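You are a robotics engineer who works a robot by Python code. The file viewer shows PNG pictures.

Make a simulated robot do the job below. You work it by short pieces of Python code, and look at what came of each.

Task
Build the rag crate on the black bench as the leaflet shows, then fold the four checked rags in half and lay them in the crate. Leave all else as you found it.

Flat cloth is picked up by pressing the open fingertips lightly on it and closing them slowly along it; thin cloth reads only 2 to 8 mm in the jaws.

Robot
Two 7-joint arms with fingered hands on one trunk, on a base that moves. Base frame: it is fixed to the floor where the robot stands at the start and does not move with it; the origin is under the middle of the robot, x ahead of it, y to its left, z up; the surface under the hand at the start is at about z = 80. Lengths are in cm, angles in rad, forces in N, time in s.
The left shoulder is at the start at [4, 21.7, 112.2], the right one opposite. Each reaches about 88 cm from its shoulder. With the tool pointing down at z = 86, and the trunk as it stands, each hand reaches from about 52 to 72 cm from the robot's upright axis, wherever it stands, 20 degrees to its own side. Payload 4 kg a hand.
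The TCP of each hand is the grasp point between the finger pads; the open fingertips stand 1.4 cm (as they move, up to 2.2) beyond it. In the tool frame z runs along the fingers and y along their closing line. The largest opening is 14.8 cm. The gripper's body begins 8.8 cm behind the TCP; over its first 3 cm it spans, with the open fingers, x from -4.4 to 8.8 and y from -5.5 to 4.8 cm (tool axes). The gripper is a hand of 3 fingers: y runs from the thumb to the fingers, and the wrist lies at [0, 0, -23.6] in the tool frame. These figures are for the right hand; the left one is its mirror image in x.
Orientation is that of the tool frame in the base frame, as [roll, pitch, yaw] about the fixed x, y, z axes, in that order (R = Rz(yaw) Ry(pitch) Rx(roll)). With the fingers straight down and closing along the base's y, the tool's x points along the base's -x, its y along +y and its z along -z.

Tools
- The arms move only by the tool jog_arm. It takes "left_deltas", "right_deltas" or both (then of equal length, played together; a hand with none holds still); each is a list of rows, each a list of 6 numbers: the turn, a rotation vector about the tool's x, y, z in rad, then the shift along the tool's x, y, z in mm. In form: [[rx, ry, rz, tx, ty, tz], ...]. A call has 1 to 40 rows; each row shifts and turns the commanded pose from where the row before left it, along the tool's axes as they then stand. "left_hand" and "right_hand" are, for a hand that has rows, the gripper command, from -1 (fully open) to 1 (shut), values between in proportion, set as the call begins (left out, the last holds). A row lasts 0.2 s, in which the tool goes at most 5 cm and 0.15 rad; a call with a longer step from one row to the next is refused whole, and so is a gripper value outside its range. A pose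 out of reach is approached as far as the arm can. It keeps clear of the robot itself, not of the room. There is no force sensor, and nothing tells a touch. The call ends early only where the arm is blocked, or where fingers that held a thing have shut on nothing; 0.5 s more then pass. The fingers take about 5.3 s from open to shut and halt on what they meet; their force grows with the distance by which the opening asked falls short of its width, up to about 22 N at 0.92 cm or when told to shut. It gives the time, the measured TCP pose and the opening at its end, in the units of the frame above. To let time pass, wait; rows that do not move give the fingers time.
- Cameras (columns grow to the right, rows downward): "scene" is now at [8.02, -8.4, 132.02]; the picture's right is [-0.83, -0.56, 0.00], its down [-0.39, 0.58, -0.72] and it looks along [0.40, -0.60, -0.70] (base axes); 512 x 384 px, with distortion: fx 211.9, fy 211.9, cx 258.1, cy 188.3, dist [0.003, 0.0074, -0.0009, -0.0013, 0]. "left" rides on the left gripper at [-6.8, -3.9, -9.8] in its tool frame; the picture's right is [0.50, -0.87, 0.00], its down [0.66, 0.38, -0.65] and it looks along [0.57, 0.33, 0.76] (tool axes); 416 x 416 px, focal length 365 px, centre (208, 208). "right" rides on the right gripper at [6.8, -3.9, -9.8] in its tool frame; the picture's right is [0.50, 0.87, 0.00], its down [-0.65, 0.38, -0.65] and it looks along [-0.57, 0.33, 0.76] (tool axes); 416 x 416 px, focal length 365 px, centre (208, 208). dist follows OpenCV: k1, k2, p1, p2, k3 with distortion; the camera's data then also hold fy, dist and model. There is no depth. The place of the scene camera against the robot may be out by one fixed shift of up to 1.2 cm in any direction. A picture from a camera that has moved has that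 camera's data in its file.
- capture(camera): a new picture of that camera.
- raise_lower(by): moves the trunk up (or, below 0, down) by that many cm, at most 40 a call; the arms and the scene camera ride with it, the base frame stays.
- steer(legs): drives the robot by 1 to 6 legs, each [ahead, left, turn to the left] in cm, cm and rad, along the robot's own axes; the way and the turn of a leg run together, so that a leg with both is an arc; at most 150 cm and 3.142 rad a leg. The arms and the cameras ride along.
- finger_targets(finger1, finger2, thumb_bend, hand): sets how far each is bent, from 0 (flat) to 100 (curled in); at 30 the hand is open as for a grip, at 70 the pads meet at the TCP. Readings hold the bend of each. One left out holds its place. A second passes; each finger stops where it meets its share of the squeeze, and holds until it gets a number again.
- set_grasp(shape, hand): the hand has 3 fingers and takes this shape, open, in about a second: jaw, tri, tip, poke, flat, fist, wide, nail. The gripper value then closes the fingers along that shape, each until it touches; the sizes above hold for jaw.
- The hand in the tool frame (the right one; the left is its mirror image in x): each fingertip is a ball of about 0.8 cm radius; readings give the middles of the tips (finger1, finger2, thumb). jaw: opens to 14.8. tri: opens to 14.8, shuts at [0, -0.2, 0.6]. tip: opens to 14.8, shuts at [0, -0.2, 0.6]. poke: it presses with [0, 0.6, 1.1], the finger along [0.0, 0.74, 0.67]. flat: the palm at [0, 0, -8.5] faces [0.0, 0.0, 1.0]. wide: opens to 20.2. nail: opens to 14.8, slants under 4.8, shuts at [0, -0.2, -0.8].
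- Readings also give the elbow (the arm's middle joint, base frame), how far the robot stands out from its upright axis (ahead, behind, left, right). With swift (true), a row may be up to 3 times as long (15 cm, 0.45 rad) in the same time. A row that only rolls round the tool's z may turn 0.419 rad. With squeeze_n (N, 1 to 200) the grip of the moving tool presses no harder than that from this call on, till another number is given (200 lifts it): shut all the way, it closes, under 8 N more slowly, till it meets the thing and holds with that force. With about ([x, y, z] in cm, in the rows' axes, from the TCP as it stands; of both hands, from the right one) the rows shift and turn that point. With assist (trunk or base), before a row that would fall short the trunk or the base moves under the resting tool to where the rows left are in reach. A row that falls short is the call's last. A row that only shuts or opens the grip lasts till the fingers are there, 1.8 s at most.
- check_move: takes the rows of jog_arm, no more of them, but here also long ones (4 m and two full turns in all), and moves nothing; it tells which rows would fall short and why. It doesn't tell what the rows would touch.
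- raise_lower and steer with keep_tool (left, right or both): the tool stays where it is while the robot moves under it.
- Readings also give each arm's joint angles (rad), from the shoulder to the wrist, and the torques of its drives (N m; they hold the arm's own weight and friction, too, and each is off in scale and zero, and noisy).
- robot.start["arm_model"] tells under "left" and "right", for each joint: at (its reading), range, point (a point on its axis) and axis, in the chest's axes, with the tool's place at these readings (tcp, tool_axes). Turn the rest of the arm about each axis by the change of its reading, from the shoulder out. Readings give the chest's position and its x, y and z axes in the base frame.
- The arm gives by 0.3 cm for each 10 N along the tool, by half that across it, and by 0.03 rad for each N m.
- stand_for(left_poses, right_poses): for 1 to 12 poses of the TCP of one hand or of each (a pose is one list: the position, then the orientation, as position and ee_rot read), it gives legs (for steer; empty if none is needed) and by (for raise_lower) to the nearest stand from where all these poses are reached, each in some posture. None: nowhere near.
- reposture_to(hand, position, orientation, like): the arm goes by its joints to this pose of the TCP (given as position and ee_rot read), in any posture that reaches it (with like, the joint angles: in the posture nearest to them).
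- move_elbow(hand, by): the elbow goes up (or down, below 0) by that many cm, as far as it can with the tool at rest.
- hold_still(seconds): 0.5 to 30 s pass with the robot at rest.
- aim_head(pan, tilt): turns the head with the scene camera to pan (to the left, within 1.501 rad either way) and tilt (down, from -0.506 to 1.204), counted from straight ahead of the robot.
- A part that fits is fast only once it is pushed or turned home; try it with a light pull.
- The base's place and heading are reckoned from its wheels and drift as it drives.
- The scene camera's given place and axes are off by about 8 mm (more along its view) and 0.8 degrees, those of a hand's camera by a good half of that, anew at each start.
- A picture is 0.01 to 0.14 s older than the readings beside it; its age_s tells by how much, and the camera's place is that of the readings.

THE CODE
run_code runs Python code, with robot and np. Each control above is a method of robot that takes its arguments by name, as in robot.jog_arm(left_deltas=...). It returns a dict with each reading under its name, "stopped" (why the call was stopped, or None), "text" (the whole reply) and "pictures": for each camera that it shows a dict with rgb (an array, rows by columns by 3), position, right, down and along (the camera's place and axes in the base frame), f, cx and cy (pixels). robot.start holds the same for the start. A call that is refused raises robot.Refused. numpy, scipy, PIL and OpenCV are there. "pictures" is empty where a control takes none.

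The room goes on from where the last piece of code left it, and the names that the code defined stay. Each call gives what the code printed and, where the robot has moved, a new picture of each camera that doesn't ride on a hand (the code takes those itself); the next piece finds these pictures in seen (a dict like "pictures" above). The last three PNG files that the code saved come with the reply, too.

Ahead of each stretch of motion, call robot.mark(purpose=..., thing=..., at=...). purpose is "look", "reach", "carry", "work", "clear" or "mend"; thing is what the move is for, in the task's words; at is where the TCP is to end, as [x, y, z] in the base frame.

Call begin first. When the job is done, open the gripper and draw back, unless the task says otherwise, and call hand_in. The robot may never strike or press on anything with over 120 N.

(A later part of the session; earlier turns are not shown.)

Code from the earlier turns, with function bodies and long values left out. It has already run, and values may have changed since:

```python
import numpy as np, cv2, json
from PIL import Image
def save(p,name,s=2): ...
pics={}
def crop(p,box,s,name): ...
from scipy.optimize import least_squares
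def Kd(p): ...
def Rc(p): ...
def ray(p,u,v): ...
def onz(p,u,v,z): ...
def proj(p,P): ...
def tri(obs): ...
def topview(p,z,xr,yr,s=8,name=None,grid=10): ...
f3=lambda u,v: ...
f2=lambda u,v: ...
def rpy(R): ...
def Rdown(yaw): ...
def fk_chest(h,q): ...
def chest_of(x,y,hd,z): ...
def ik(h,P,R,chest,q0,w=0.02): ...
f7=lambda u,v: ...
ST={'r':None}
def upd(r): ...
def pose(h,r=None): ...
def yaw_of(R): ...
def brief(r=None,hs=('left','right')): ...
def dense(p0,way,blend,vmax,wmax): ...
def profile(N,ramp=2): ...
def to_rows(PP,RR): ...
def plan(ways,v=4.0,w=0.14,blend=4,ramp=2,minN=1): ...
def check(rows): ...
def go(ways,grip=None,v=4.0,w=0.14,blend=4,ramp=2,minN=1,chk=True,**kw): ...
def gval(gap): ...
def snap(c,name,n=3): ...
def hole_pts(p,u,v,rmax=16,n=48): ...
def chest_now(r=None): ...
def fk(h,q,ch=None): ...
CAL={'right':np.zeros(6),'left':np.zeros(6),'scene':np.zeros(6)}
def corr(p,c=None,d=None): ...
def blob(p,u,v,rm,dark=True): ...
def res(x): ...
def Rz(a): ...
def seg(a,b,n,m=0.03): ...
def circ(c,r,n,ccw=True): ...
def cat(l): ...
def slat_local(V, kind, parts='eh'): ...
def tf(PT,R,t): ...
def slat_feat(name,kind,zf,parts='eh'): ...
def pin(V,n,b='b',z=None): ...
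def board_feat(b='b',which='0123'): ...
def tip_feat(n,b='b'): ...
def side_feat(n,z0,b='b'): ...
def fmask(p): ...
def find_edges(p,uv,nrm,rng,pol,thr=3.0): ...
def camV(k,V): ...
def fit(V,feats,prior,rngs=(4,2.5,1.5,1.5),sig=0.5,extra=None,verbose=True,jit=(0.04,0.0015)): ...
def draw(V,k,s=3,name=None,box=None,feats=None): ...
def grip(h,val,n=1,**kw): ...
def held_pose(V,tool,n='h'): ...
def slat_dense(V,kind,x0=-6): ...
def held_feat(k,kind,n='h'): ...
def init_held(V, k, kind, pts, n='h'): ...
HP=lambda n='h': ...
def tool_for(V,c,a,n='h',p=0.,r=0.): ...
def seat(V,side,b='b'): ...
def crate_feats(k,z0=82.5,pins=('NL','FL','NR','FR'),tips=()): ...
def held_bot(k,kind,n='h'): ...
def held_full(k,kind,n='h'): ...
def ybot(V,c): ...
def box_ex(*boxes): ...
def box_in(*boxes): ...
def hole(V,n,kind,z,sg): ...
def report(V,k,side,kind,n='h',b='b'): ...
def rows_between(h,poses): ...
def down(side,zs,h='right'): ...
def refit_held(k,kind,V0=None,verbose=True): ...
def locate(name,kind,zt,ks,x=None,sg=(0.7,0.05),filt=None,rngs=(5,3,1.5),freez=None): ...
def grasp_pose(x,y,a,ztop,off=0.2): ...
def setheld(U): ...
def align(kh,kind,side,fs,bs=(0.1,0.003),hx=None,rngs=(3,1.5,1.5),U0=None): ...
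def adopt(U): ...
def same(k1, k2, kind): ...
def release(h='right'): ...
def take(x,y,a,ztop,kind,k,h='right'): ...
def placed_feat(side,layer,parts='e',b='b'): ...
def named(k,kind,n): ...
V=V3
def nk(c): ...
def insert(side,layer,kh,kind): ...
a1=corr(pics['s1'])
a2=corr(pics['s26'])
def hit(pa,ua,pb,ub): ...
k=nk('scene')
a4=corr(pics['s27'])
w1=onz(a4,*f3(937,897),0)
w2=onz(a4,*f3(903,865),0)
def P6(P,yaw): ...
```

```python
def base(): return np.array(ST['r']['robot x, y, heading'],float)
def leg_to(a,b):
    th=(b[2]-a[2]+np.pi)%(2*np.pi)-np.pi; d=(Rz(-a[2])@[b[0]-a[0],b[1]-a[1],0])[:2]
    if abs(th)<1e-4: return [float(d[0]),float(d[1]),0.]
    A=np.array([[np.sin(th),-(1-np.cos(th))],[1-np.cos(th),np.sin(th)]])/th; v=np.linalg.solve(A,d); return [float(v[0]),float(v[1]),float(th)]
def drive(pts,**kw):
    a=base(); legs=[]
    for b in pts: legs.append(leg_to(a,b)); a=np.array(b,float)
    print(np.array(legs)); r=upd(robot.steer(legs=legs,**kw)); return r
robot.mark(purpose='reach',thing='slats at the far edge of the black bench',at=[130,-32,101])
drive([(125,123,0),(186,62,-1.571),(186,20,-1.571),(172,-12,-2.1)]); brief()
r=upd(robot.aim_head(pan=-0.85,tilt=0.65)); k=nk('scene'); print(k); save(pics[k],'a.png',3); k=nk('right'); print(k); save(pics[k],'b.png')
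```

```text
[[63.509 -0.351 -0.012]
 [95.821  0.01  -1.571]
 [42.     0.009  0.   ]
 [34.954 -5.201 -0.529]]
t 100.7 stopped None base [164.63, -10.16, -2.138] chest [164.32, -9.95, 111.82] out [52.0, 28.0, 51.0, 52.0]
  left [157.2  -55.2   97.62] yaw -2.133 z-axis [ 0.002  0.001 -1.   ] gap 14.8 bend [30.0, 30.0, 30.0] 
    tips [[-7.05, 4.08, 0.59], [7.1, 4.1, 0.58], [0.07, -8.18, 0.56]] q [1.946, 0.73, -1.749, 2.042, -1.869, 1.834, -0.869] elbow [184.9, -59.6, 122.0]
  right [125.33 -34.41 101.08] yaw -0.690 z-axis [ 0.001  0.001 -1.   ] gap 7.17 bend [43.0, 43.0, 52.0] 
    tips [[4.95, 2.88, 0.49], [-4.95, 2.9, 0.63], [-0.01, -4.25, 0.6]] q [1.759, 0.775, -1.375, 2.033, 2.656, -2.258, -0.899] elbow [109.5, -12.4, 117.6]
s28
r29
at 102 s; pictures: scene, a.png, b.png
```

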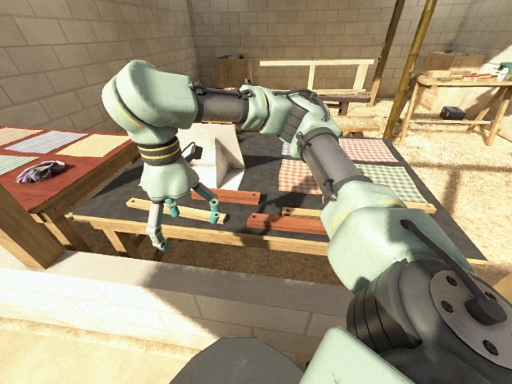

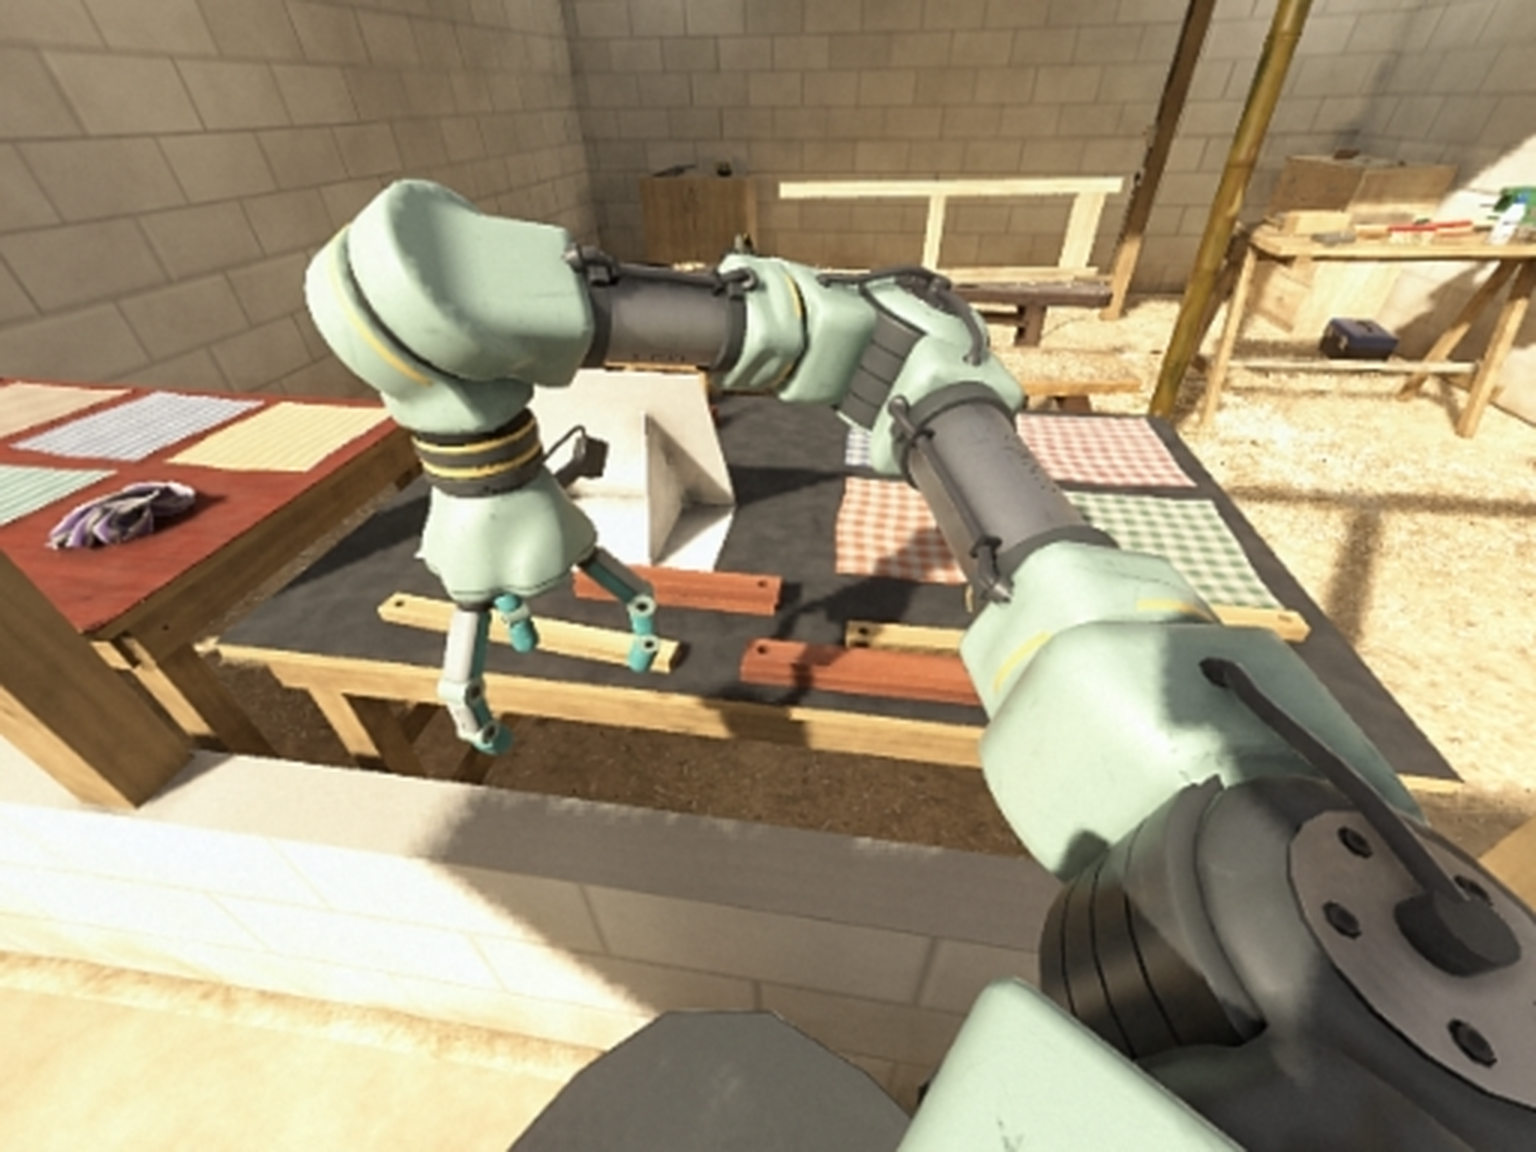

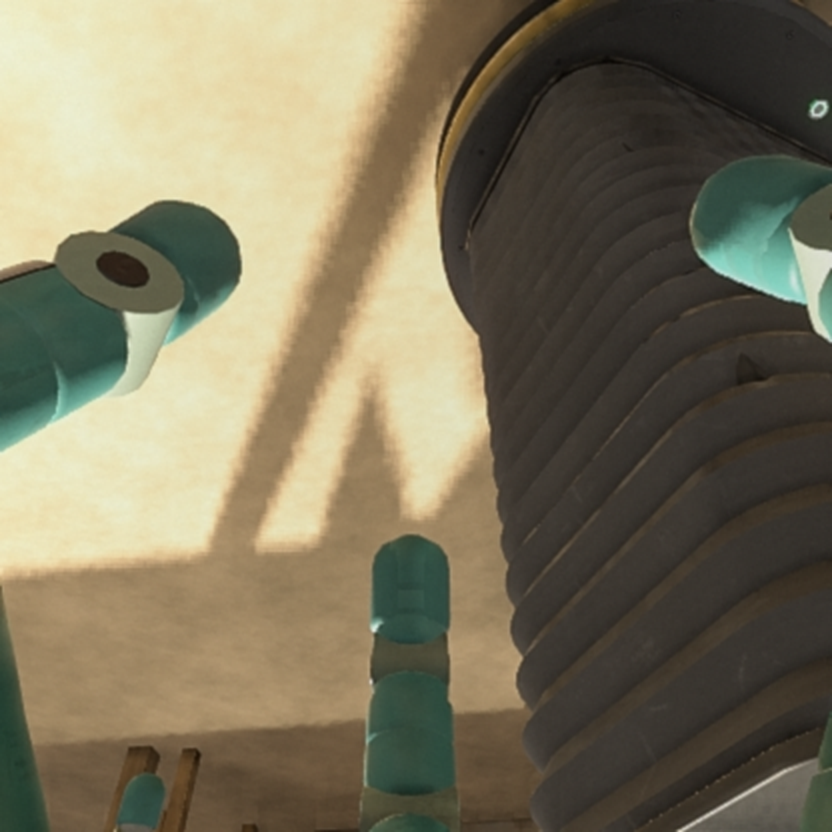

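```python
a5=corr(pics['s28'])
print('wall foot',[onz(a5,*f3(*uv),0) for uv in [(0,952),(300,995),(600,1047)]])
print('wall top near',[onz(a5,*f3(*uv),60) for uv in [(0,800),(420,858),(1030,955)]],'far',[onz(a5,*f3(*uv),60) for uv in [(200,752),(1020,857)]])
print('bench edge',[onz(a5,*f3(*uv),80.1) for uv in [(215,642),(700,699),(1462,781)]])
for n,uv,z in [('B2',(762,649),83.55),('C1',(763,583),83.55),('Y4b',(399,604),81.83),('Y4 corner',(672,652),81.83),('Y3r',(862,630),81.83),('Y2l',(1285,619),81.83),('leaf front',(735,503),80.3),('leaf foot',(714,571),80.3),('leaf top',(703,375),107.4),('orange',(836,570),80.2),('orange2',(848,478),80.2)]: print(n,onz(a5,*f3(*uv),z))
topview(a5,82,(50,135),(-100,50),8,'a.png');
```

```text
wall foot [array([ 120.452, -169.248,    0.   ]), array([ 119.689, -107.764,    0.   ]), array([119.39 , -50.607,   0.   ])]
wall top near [array([ 120.107, -118.581,   60.   ]), array([119.973, -61.643,  60.   ]), array([120.211,   7.517,  60.   ])] far [array([ 110.376, -100.382,   60.   ]), array([109.516,   8.083,  60.   ])]
bench edge [array([108.052, -88.145,  80.1  ]), array([108.44 , -29.036,  80.1  ]), array([107.735,  43.092,  80.1  ])]
B2 [103.471 -23.082  83.55 ]
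C1 [ 92.043 -24.941  83.55 ]
Y4b [100.346 -69.053  81.83 ]
Y4 corner [103.65  -33.343  81.83 ]
Y3r [ 96.978 -12.44   81.83 ]
Y2l [88.065 36.395 81.83 ]
leaf front [ 68.628 -33.515  80.3  ]
leaf foot [ 86.354 -32.711  80.3  ]
leaf top [ 86.619 -31.947 107.4  ]
orange [ 83.698 -16.441  80.2  ]
orange2 [ 58.001 -16.465  80.2  ]
at 102 s; pictures: a.png
```

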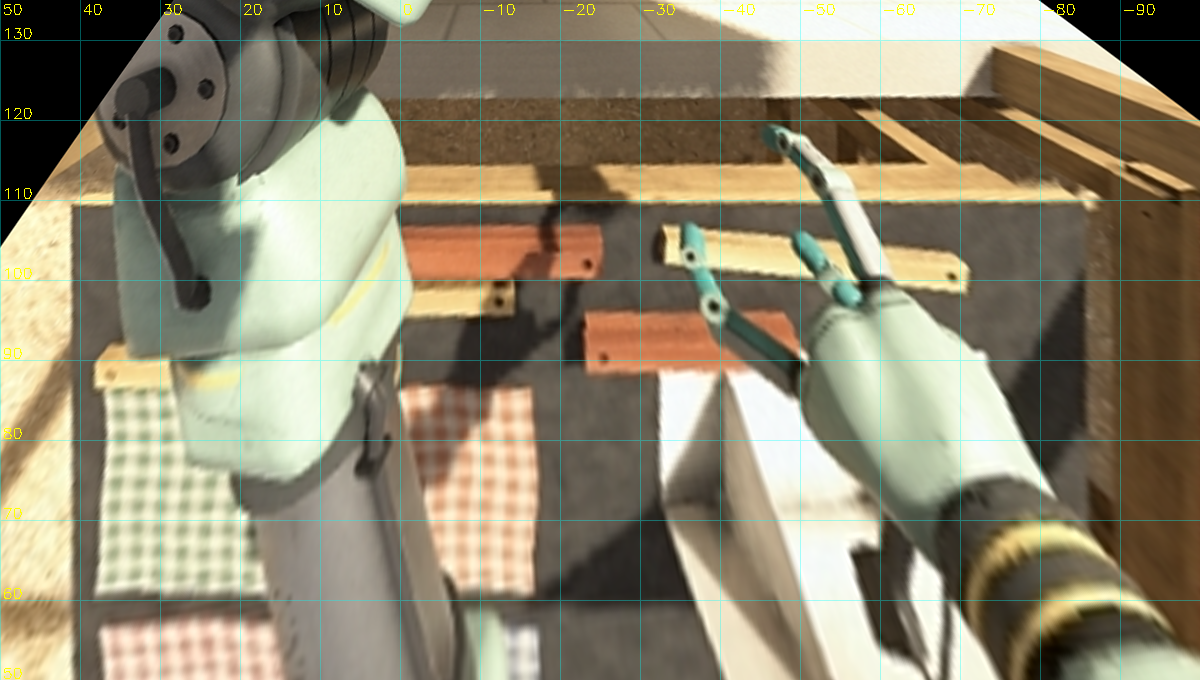

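```python
sh=np.array([-0.9,1.2,0]); b10=corr(pics['s10']); b10['position']=b10['position']+sh
print('leaf top-left',tri([(b10,*f3(512,391)),(a5,*f3(703,375))]))
print('gusset',onz(a5,*f3(652,566),80.3),[onz(a5,*f3(645,412),z) for z in (95,98,101)])
for st in [(151,-24,-2.1),(151,-27,-2.25)]:
    ch=chest_of(*st,111.8); q=np.array(ST['r']['right_joint angles']); print('stand',st,fk('right',q,ch)[0])
    Pp,Rp,_=fk('right',q,ch); yp=yaw_of(Rp); 
    for P,yaw in [([103.3,-12.1,90],1.57-2*np.pi),([103.3,-12.1,81.8],1.57-2*np.pi),([69.5,-23.5,82],-np.pi),([102,-52,82],1.47-2*np.pi),([69.5,-23.5,85],-np.pi),([97.2,4.6,82],1.57-2*np.pi),([69.5,-23.5,87],-np.pi),([92,-36,82],1.57-2*np.pi),([69.5,-23.5,89],-np.pi),([88.3,19.4,82],1.57-2*np.pi)]:
        for t in np.linspace(0,1,7)[1:]:
            q,e=ik('right',Pp*(1-t)+np.array(P)*t,Rdown(yp*(1-t)+yaw*t),ch,q)
        Pp=np.array(P,float); yp=yaw; print('  ',P,q,'%.2f'%e,fk('right',q,ch)[2][3])
```

```text
leaf top-left (array([ 83.923, -32.808, 106.434]), [array([-0.3,  0.2]), array([-0.3, -0.2])])
gusset [ 86.441 -41.372  80.3  ] [array([ 69.299, -45.939,  95.   ]), array([ 76.015, -43.313,  98.   ]), array([ 82.731, -40.688, 101.   ])]
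stand (151, -24, -2.1) [112.59  -49.664 101.492]
   [103.3, -12.1, 90] [ 1.134  2.181 -1.315  2.493  2.106 -1.566  1.838] 0.16 [111.187  13.77  120.451]
   [103.3, -12.1, 81.8] [ 0.962  2.072 -1.564  2.476  1.644 -1.203  1.85 ] 0.00 [107.417  11.043 120.471]
   [69.5, -23.5, 82] [ 1.216  1.268 -1.261  0.831  2.072 -1.79  -0.422] 0.00 [ 94.144 -10.57  108.169]
   [102, -52, 82] [ 1.46   0.876 -1.621  1.774  2.018 -1.75   2.587] 0.00 [ 94.673 -25.273 109.084]
   [69.5, -23.5, 85] [ 1.305  1.285 -1.287  0.855  2.096 -1.88  -0.369] 0.00 [ 94.09  -10.238 109.42 ]
   [97.2, 4.6, 82] [ 1.163  2.359 -1.796  2.037  1.932 -1.161  0.991] 0.00 [117.297  16.763 120.707]
   [69.5, -23.5, 87] [ 1.371  1.291 -1.309  0.862  2.115 -1.941 -0.335] 0.00 [ 94.057 -10.154 110.242]
   [92, -36, 82] [ 1.358  1.337 -1.53   1.882  2.002 -1.718  2.118] 0.00 [ 94.415  -8.481 109.744]
   [69.5, -23.5, 89] [ 1.415  1.291 -1.291  0.863  2.125 -2.019 -0.295] 0.00 [ 94.025 -10.202 110.853]
   [88.3, 19.4, 82] [ 1.383  2.253 -1.858  1.279  2.227 -1.421  0.411] 0.00 [114.48   16.577 114.944]
stand (151, -27, -2.25) [109.186 -46.636 101.492]
   [103.3, -12.1, 90] [ 1.791  1.976 -1.642  2.454  2.361 -2.138  2.116] 0.00 [111.549  14.232 109.184]
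   [103.3, -12.1, 81.8] [ 1.928  2.014 -2.071  2.429  1.963 -1.917  1.964] 0.00 [112.399  14.311 105.94 ]
   [69.5, -23.5, 82] [ 1.603  1.044 -2.03   0.678  2.391 -1.577 -0.628] 0.00 [ 94.957 -13.534 111.386]
   [102, -52, 82] [ 1.948  0.545 -2.415  1.735  2.144 -1.068  2.23 ] 0.00 [ 98.766 -29.556 121.888]
   [69.5, -23.5, 85] [ 1.683  1.059 -2.043  0.708  2.392 -1.649 -0.58 ] 0.00 [ 95.016 -12.968 112.957]
   [97.2, 4.6, 82] [ 1.69   2.261 -1.81   1.991  1.993 -1.775  1.189] 0.00 [121.173  18.622 108.677]
   [69.5, -23.5, 87] [ 1.623  1.082 -1.78   0.717  2.27  -1.795 -0.493] 0.00 [ 95.067 -12.367 112.47 ]
   [92, -36, 82] [ 1.783  1.145 -2.076  1.829  2.011 -1.484  1.981] 0.00 [ 95.536  -9.7   114.307]
   [69.5, -23.5, 89] [ 1.659  1.084 -1.758  0.718  2.271 -1.861 -0.46 ] 0.00 [ 95.095 -12.29  113.242]
   [88.3, 19.4, 82] [ 1.663  2.103 -1.799  1.216  2.096 -1.703  0.529] 0.00 [115.797  16.654 109.766]
at 102 s; pictures: none, as the robot has not moved
```

```python
def yawway(P0,y0,pts):
    # pts: (P, unwrapped yaw); splits legs so that no leg turns by more than 1.5 rad
    out=[]; P0=np.array(P0,float)
    for P,y in pts:
        P=np.array(P,float); n=int(np.ceil(max(abs(y-y0),1e-6)/1.5))
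        for t in np.linspace(0,1,n+1)[1:]: out.append((P0*(1-t)+P*t,Rdown(y0*(1-t)+y*t)))
        P0,y0=P,y
    return out
P,R=pose('right'); TP=2*np.pi
way=yawway(P,yaw_of(R),[([103.3,-12.3,92],1.57-TP)])
robot.mark(purpose='reach',thing='red slats',at=[103.3,-12.1,81.8])
go({'right':way},v=4,w=0.147,ramp=1); brief(hs=['right'])
kr=nk('right'); ks=nk('scene'); print(kr,ks)
U=locate('B','r',V['zt']+2*V['T'],[kr],(103.4,-12.1,1.57),sg=(1.5,0.05),rngs=(16,10,5,2,1.5)); draw(U,kr,3,'a.png'); save(pics[ks],'c.png',3)
```

```text
t 108.7 stopped None base [164.63, -10.16, -2.138] chest [164.33, -9.84, 111.82] out [52.0, 28.0, 51.0, 64.0]
  right [103.33 -12.3   91.75] yaw 1.571 z-axis [-0.002 -0.003 -1.   ] gap 7.17 bend [43.0, 43.0, 52.0] 
    tips [[4.95, 2.88, 0.49], [-4.95, 2.9, 0.63], [-0.01, -4.25, 0.6]] q [2.042, 1.546, -1.932, 1.939, 2.304, -2.046, 2.087] elbow [111.2, 14.6, 112.5]
r30 s31
n 44 med|r| 0.06 out>1: 1
Bx=104.1561(0.0076)  By=-12.8843(0.0125)  Ba=1.5810(0.0011)
at 109 s; pictures: scene, a.png, c.png
```

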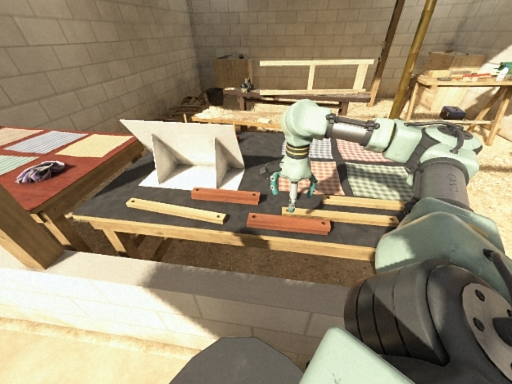

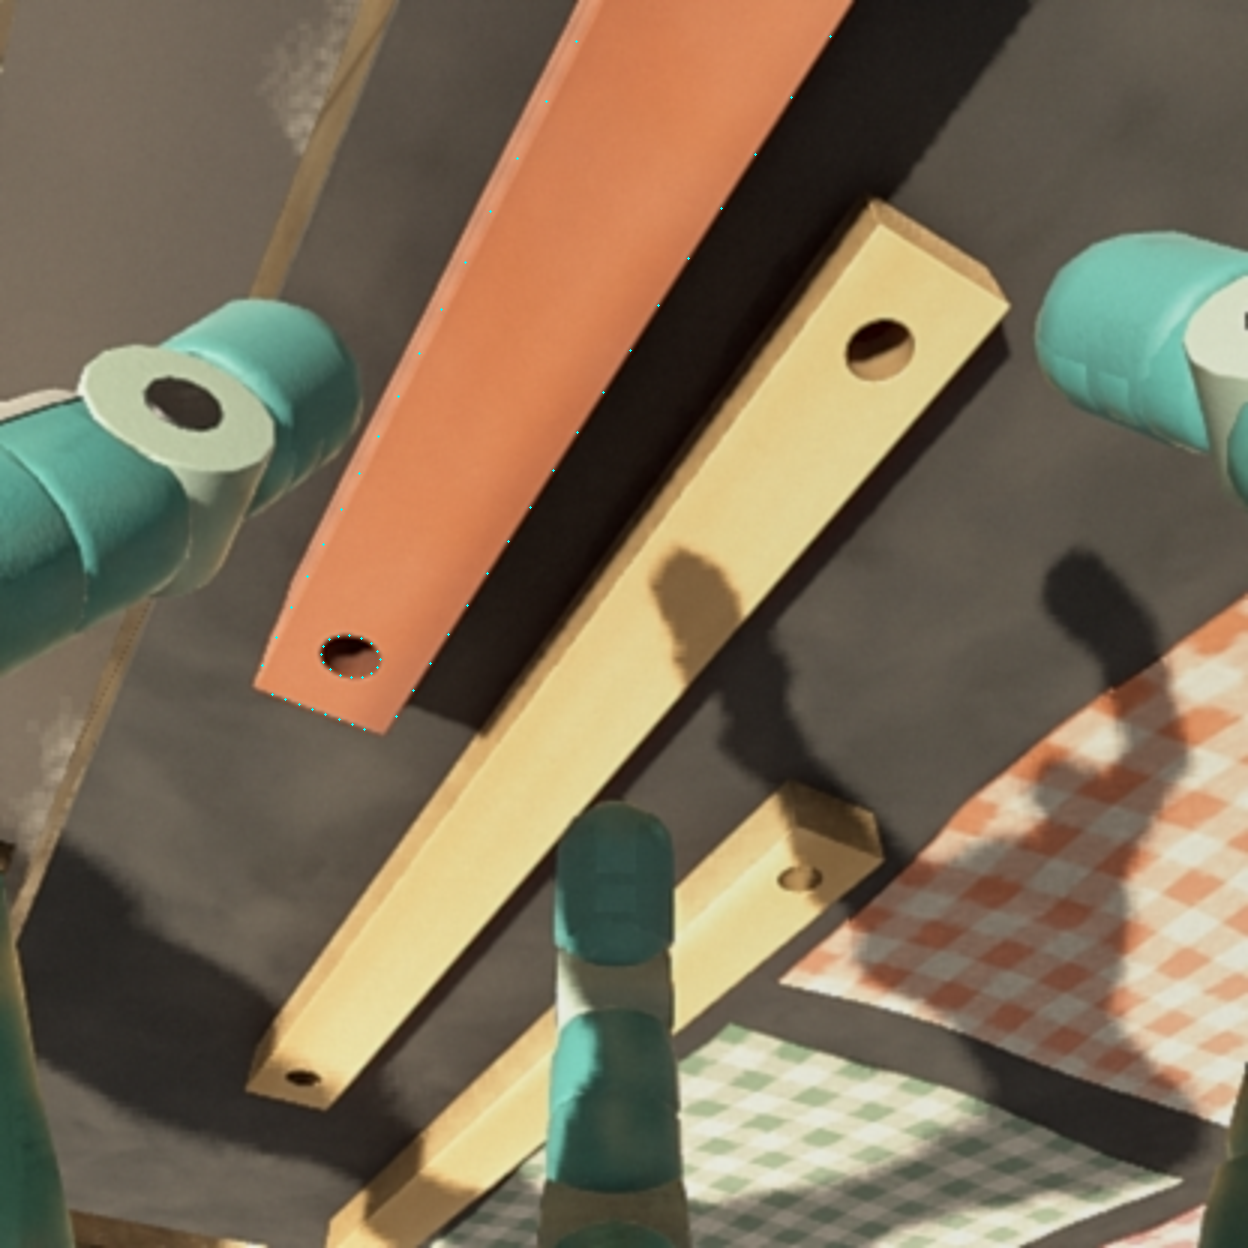

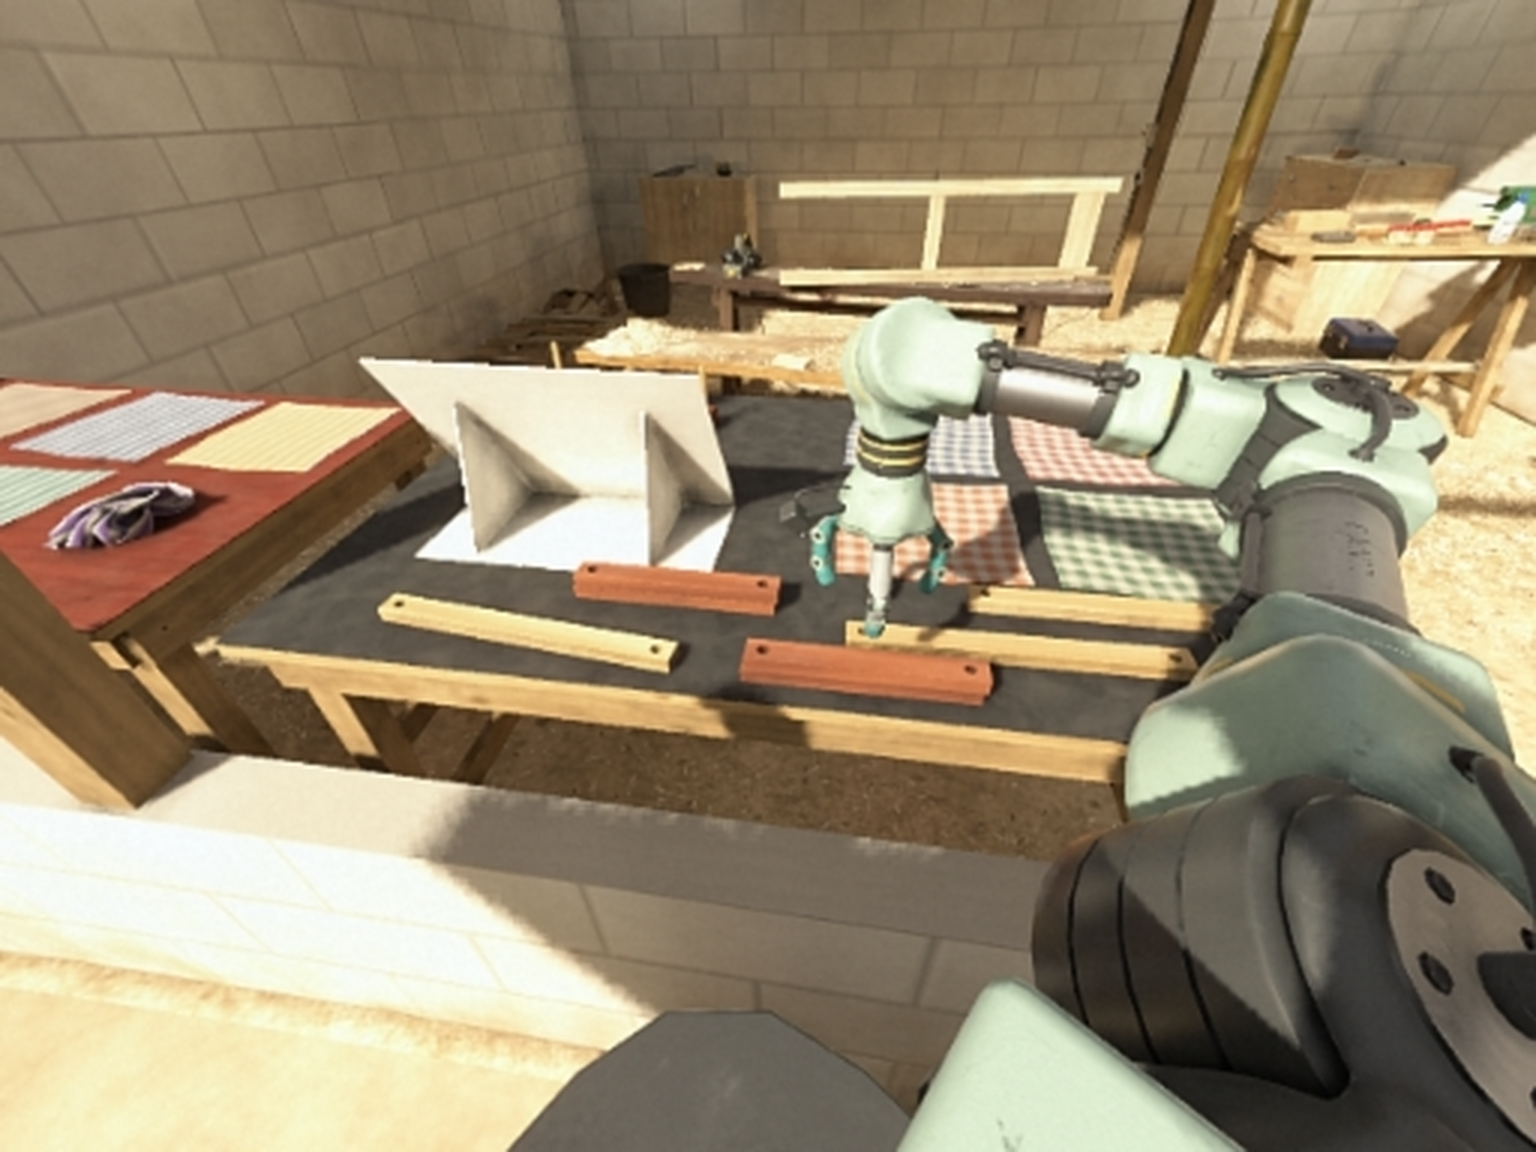

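```python
c30=corr(pics['r30']); c31=corr(pics['s31'])
def two(c,u1,u2,z,f=f3):
    A,B=onz(c,*f(*u1),z),onz(c,*f(*u2),z); print('spacing',np.linalg.norm(B-A)); return [(A[0]+B[0])/2,(A[1]+B[1])/2,np.arctan2(B[1]-A[1],B[0]-A[0])]
W=dict(V); zy=V['zt']+V['T']; zr=zy+V['T']
init={'B':[U['Bx'],U['By'],U['Ba']],'P':two(c30,(880,349),(303,1078),zy),'C':two(c31,(587,569),(763,583),zr),'Q':two(c31,(399,604),(655,649),zy)}
h=onz(c30,*f3(800,878),zy); init['O']=[h[0],h[1]+17,1.575]
init['C'][0]+=0.75; init['C'][1]-=0.8; init['Q'][0]+=0.75; init['Q'][1]-=0.8
print(init)
for n,x in init.items(): W.update({n+'x':x[0],n+'y':x[1],n+'a':x[2]})
fy=lambda n:slat_feat(n,'y',lambda V:V['zt']+V['T']); fr_=lambda n:slat_feat(n,'r',lambda V:V['zt']+2*V['T'])
prs=lambda ns:{**{n+s:(None,1.0) for n in ns for s in 'xy'},**{n+'a':(None,0.05) for n in ns}}
W=fit(W,[('r30',fr_('B'),1),('r30',fy('P'),1),('r30',fy('O'),1)],{**prs('BPO'),'zt':(None,0.5)},rngs=(5,3,1.5),jit=(0.02,0.0015))
pp=[(hole(W,'B','r',zr,-1),(762,649)),(hole(W,'B','r',zr,1),(971,668)),(hole(W,'P','y',zy,-1),(862,630)),(hole(W,'P','y',zy,1),(1175,659)),(hole(W,'O','y',zy,-1),(987,593))]
s=least_squares(lambda x:np.r_[np.concatenate([(proj(corr(pics['s31'],x),P)[0]-f3(*uv))/0.4 for P,uv in pp]),(x[:3]-CAL['scene'][:3])/0.6,(x[3:]-CAL['scene'][3:])/0.01],np.zeros(6)); print(s.x,CAL['scene'],s.fun.round(1))
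cB=s.x.copy(); c31=corr(pics['s31'],cB); print('C',two(c31,(587,569),(763,583),zr),'Q',two(c31,(399,604),(655,649),zy))
for n,uv,z in [('leaf front',(735,503),80.3),('leaf foot',(714,571),80.3),('gusset',(652,566),80.3),('leaf top',(703,375),106.4),('orange',(836,570),80.2),('orange2',(848,478),80.2)]: print(n,onz(c31,*f3(*uv),z))
print('wall foot',[onz(c31,*f3(*uv),0) for uv in [(300,995),(600,1047)]],[onz(c31,*f3(*uv),60) for uv in [(420,858),(1030,955)]])
draw(W,'r30',3,'a.png'); crop(pics['s31'],(180,180,345,245),9,'c.png'); WB=W
```

```text
spacing 33.80006794304293
spacing 22.705501525668843
spacing 33.83945113871529
{'B': [np.float64(104.15612122867395), np.float64(-12.884317716679115), np.float64(1.5809652420836788)], 'P': [np.float64(97.59829081031793), np.float64(3.667836011833618), np.float64(1.5862328046120486)], 'C': [np.float64(92.9490897979842), np.float64(-37.0212281962304), np.float64(1.5840561694273219)], 'Q': [np.float64(102.61825405592901), np.float64(-52.96389591933553), np.float64(1.4779154690245124)], 'O': [np.float64(88.86928823855516), np.float64(18.34778608580099), 1.575]}
n 247 med|r| 0.11 out>1: 4
Bx=104.1403(0.0344)  By=-12.7545(0.0323)  Px=97.5465(0.0497)  Py=3.8571(0.0296)  Ox=88.7089(0.0731)  Oy=18.5133(0.0428)  Ba=1.5808(0.0019)  Pa=1.5866(0.0017)  Oa=1.5749(0.0021)  zt=80.0107(0.0600)
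[-0.49   0.591  0.502  0.004 -0.01   0.009] [-0.013  0.385  0.798  0.007 -0.003  0.014] [ 0.1 -0.5 -0.4  1.   0.5  0.1  0.8 -0.5 -1.3 -0.1 -0.8  0.3 -0.5 -0.4 -0.6 -0.5]
spacing 22.599224403203024
spacing 33.69085988406358
C [np.float64(93.2697525736478), np.float64(-36.98339020795394), np.float64(1.5923411828859397)] Q [np.float64(102.9886863086102), np.float64(-52.803221941677336), np.float64(1.4864693572883927)]
leaf front [ 69.899 -34.377  80.3  ]
leaf foot [ 87.423 -33.467  80.3  ]
gusset [ 87.573 -42.088  80.3  ]
leaf top [ 85.281 -33.364 106.4  ]
orange [ 84.672 -17.293  80.2  ]
orange2 [ 59.287 -17.508  80.2  ]
wall foot [array([ 121.374, -108.304,    0.   ]), array([120.635, -51.186,   0.   ])] [array([121.084, -62.166,  60.   ]), array([120.792,   6.892,  60.   ])]
at 109 s; pictures: a.png, c.png
```

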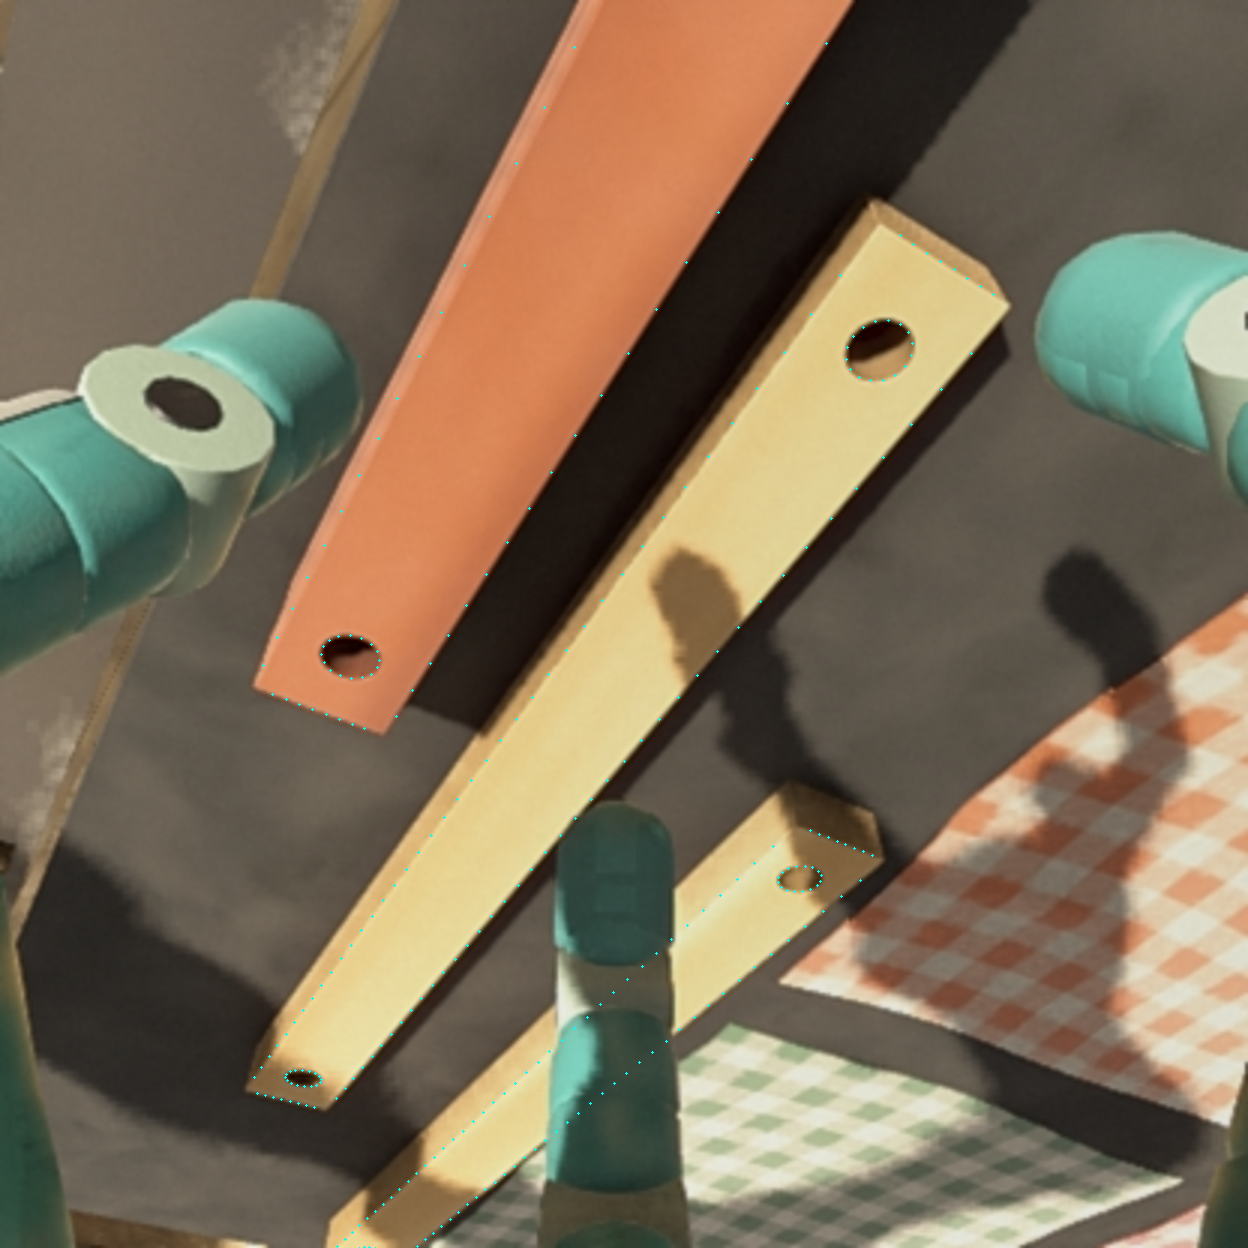

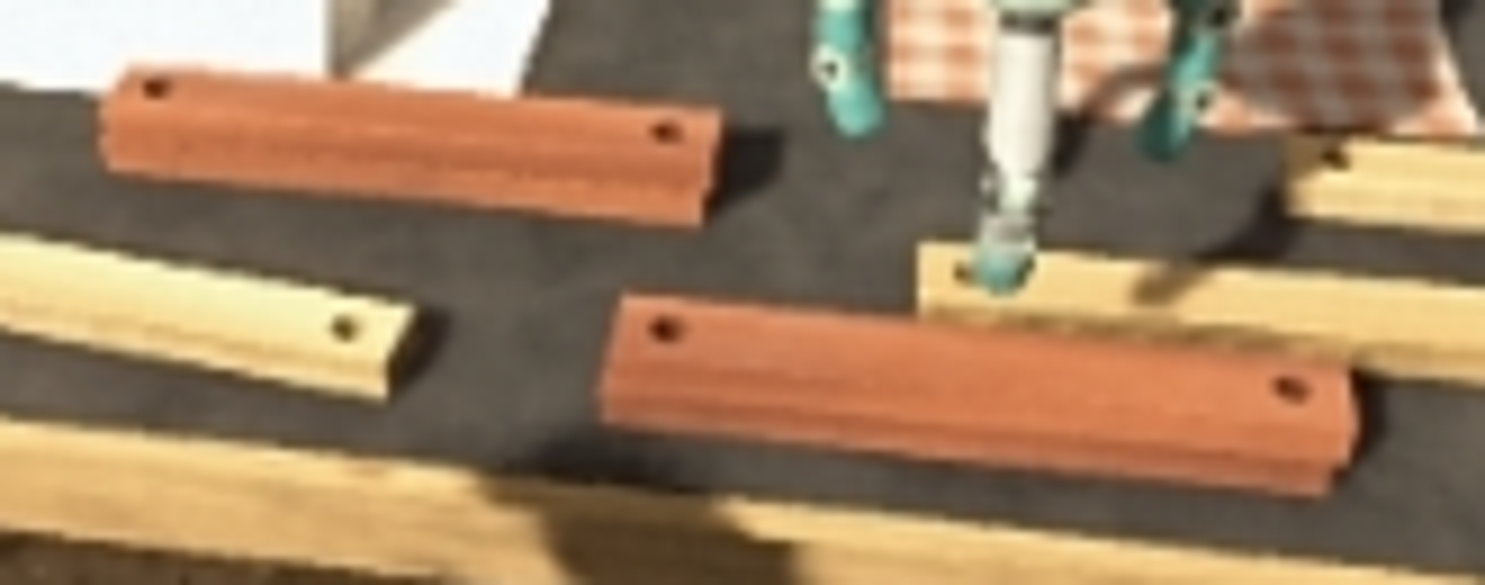

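```python
def boxlines(c,x,y,a,z0,z1,kind,im,s,col):
    L=V['S'+kind]/2+V['end']; w=1.6; cs=[np.array([x,y,0])+Rz(a)@[i*L,j*w,0] for i,j in [(-1,-1),(1,-1),(1,1),(-1,1)]]
    for i in range(4):
        for A,B in [(cs[i]+[0,0,z0],cs[(i+1)%4]+[0,0,z0]),(cs[i]+[0,0,z0],cs[i]+[0,0,z1])]:
            for uv in proj(c,seg(A,B,30 if np.linalg.norm(A-B)>5 else 5,0)[0]):
                if abs(uv).max()<2000: cv2.circle(im,tuple(((uv+.5)*s-.5).round().astype(int)),1,col,-1)
def big(k,s): p=pics[k]; return np.array(Image.fromarray(p['rgb']).resize((p['rgb'].shape[1]*s,p['rgb'].shape[0]*s),Image.BICUBIC))
im=big('r30',6); c=camV('r30',WB); zt=WB['zt']; T=V['T']
boxlines(c,WB['Bx'],WB['By'],WB['Ba'],zt+T,zt+2*T,'r',im,6,(0,255,255)); boxlines(c,WB['Bx'],WB['By'],WB['Ba'],zt,zt+T,'r',im,6,(0,0,255))
Image.fromarray(im[0:1500,400:1300]).save('a.png')
im=big('s31',12); boxlines(c31,WB['Bx'],WB['By'],WB['Ba'],zt+T,zt+2*T,'r',im,12,(0,255,255)); boxlines(c31,WB['Bx'],WB['By'],WB['Ba'],zt,zt+T,'r',im,12,(0,0,255))
Image.fromarray(im[205*12:242*12,238*12:340*12]).save('c.png')
```

```text
at 109 s; pictures: a.png, c.png
```

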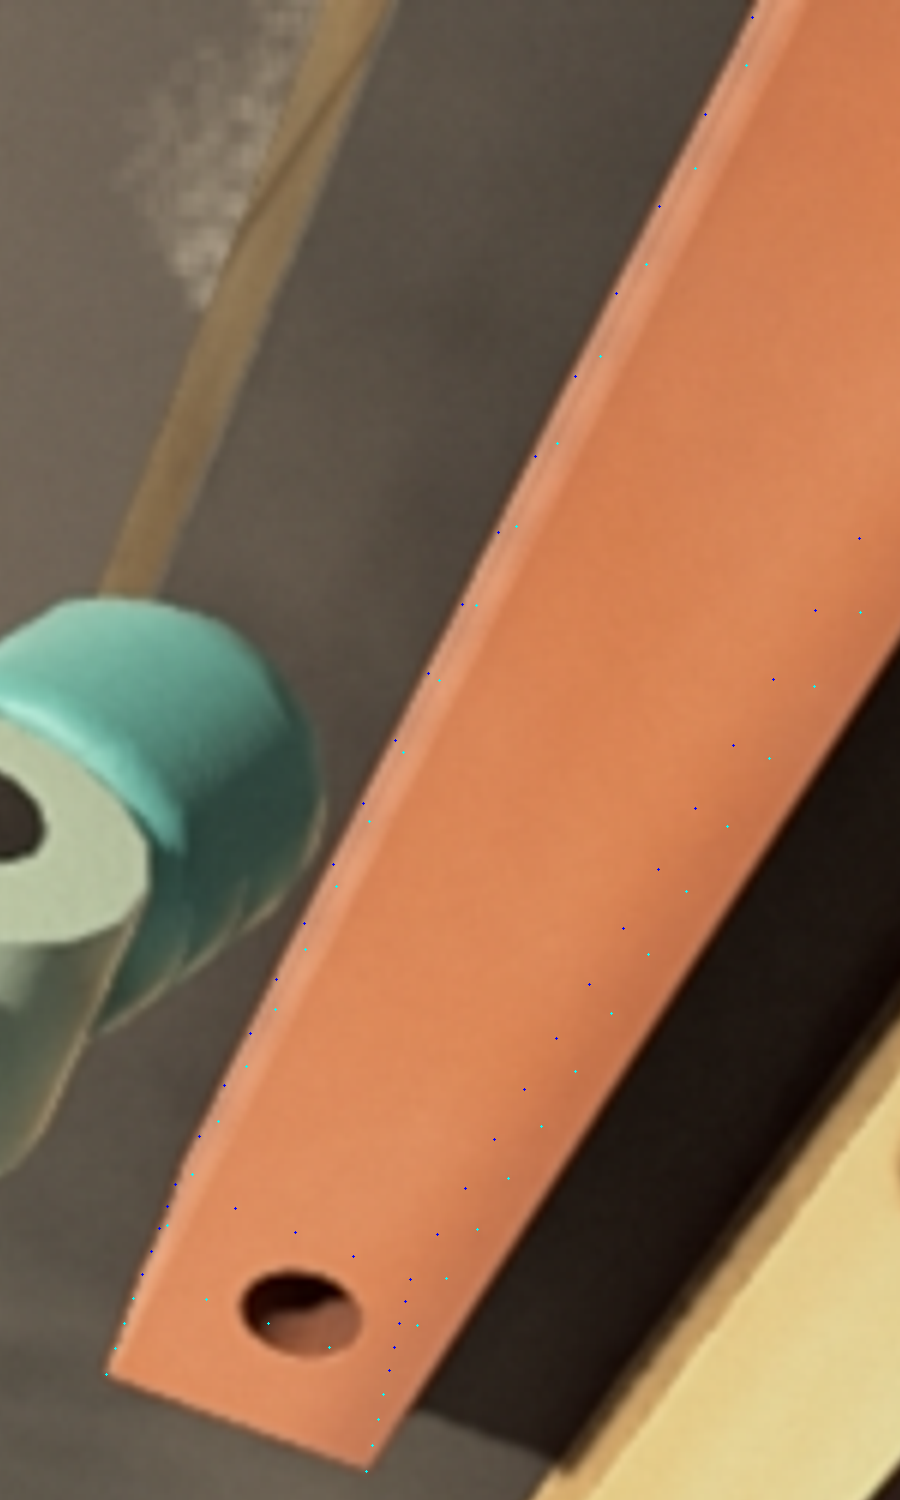

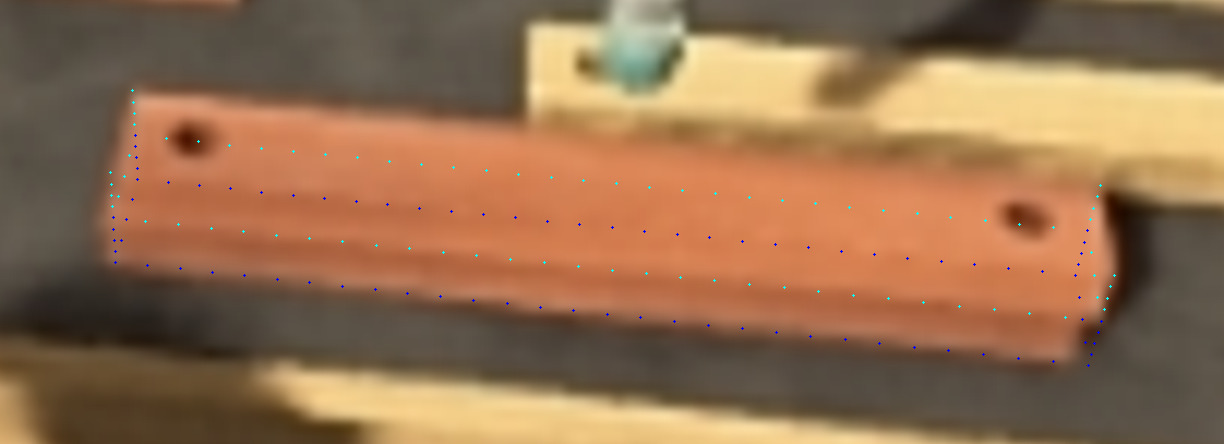

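```python
V['zt']=80.05
g=grasp_pose(104.15,-12.95,1.581,81.68,off=0.1)
go({'right':[(g[0]+[0,0,4.5],g[1]),g]},v=2.5,blend=2); brief(hs=['right'])
upd(robot.finger_targets(finger1=53,finger2=53,thumb_bend=66,hand='right')); brief(hs=['right'])
k1=nk('right')
robot.mark(purpose='carry',thing='red slats',at=[70,-25,81.7])
P,R=pose('right'); go({'right':[(P+[0,0,6],R)]},v=2.0); brief(hs=['right'])
k2=nk('right'); ks=nk('scene')
Image.fromarray(np.hstack([big(k1,2),big(k2,2)])).save('a.png'); crop(pics[ks],(200,150,360,250),8,'c.png')
```

```text
t 110.5 stopped None base [164.63, -10.16, -2.138] chest [164.33, -9.84, 111.82] out [52.0, 28.0, 51.0, 64.0]
  right [104.08 -12.94  81.64] yaw 1.580 z-axis [ 0.     0.002 -1.   ] gap 7.17 bend [43.0, 43.0, 52.0] 
    tips [[4.95, 2.88, 0.49], [-4.95, 2.9, 0.63], [-0.01, -4.25, 0.6]] q [1.805, 1.515, -2.037, 1.941, 1.977, -1.613, 1.915] elbow [110.7, 13.6, 111.5]
t 111.9 stopped None base [164.63, -10.16, -2.138] chest [164.33, -9.84, 111.82] out [52.0, 28.0, 51.0, 64.0]
  right [104.09 -12.94  81.65] yaw 1.580 z-axis [ 0.002  0.    -1.   ] gap 3.81 bend [53.0, 52.0, 66.0] 
    tips [[3.33, 2.27, 0.64], [-3.43, 2.47, 0.62], [-0.02, -1.88, 0.66]] q [1.805, 1.515, -2.035, 1.943, 1.977, -1.611, 1.913] elbow [110.7, 13.6, 111.5]
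t 113.6 stopped None base [164.63, -10.16, -2.138] chest [164.32, -9.84, 111.82] out [52.0, 28.0, 51.0, 64.0]
  right [104.09 -12.96  87.66] yaw 1.580 z-axis [ 0.  0. -1.] gap 3.81 bend [52.0, 52.0, 66.0] 
    tips [[3.33, 2.27, 0.64], [-3.43, 2.47, 0.62], [0.0, -1.78, 0.62]] q [1.897, 1.536, -1.923, 1.963, 2.164, -1.869, 2.023] elbow [111.0, 14.3, 112.1]
at 114 s; pictures: scene, a.png, c.png
```

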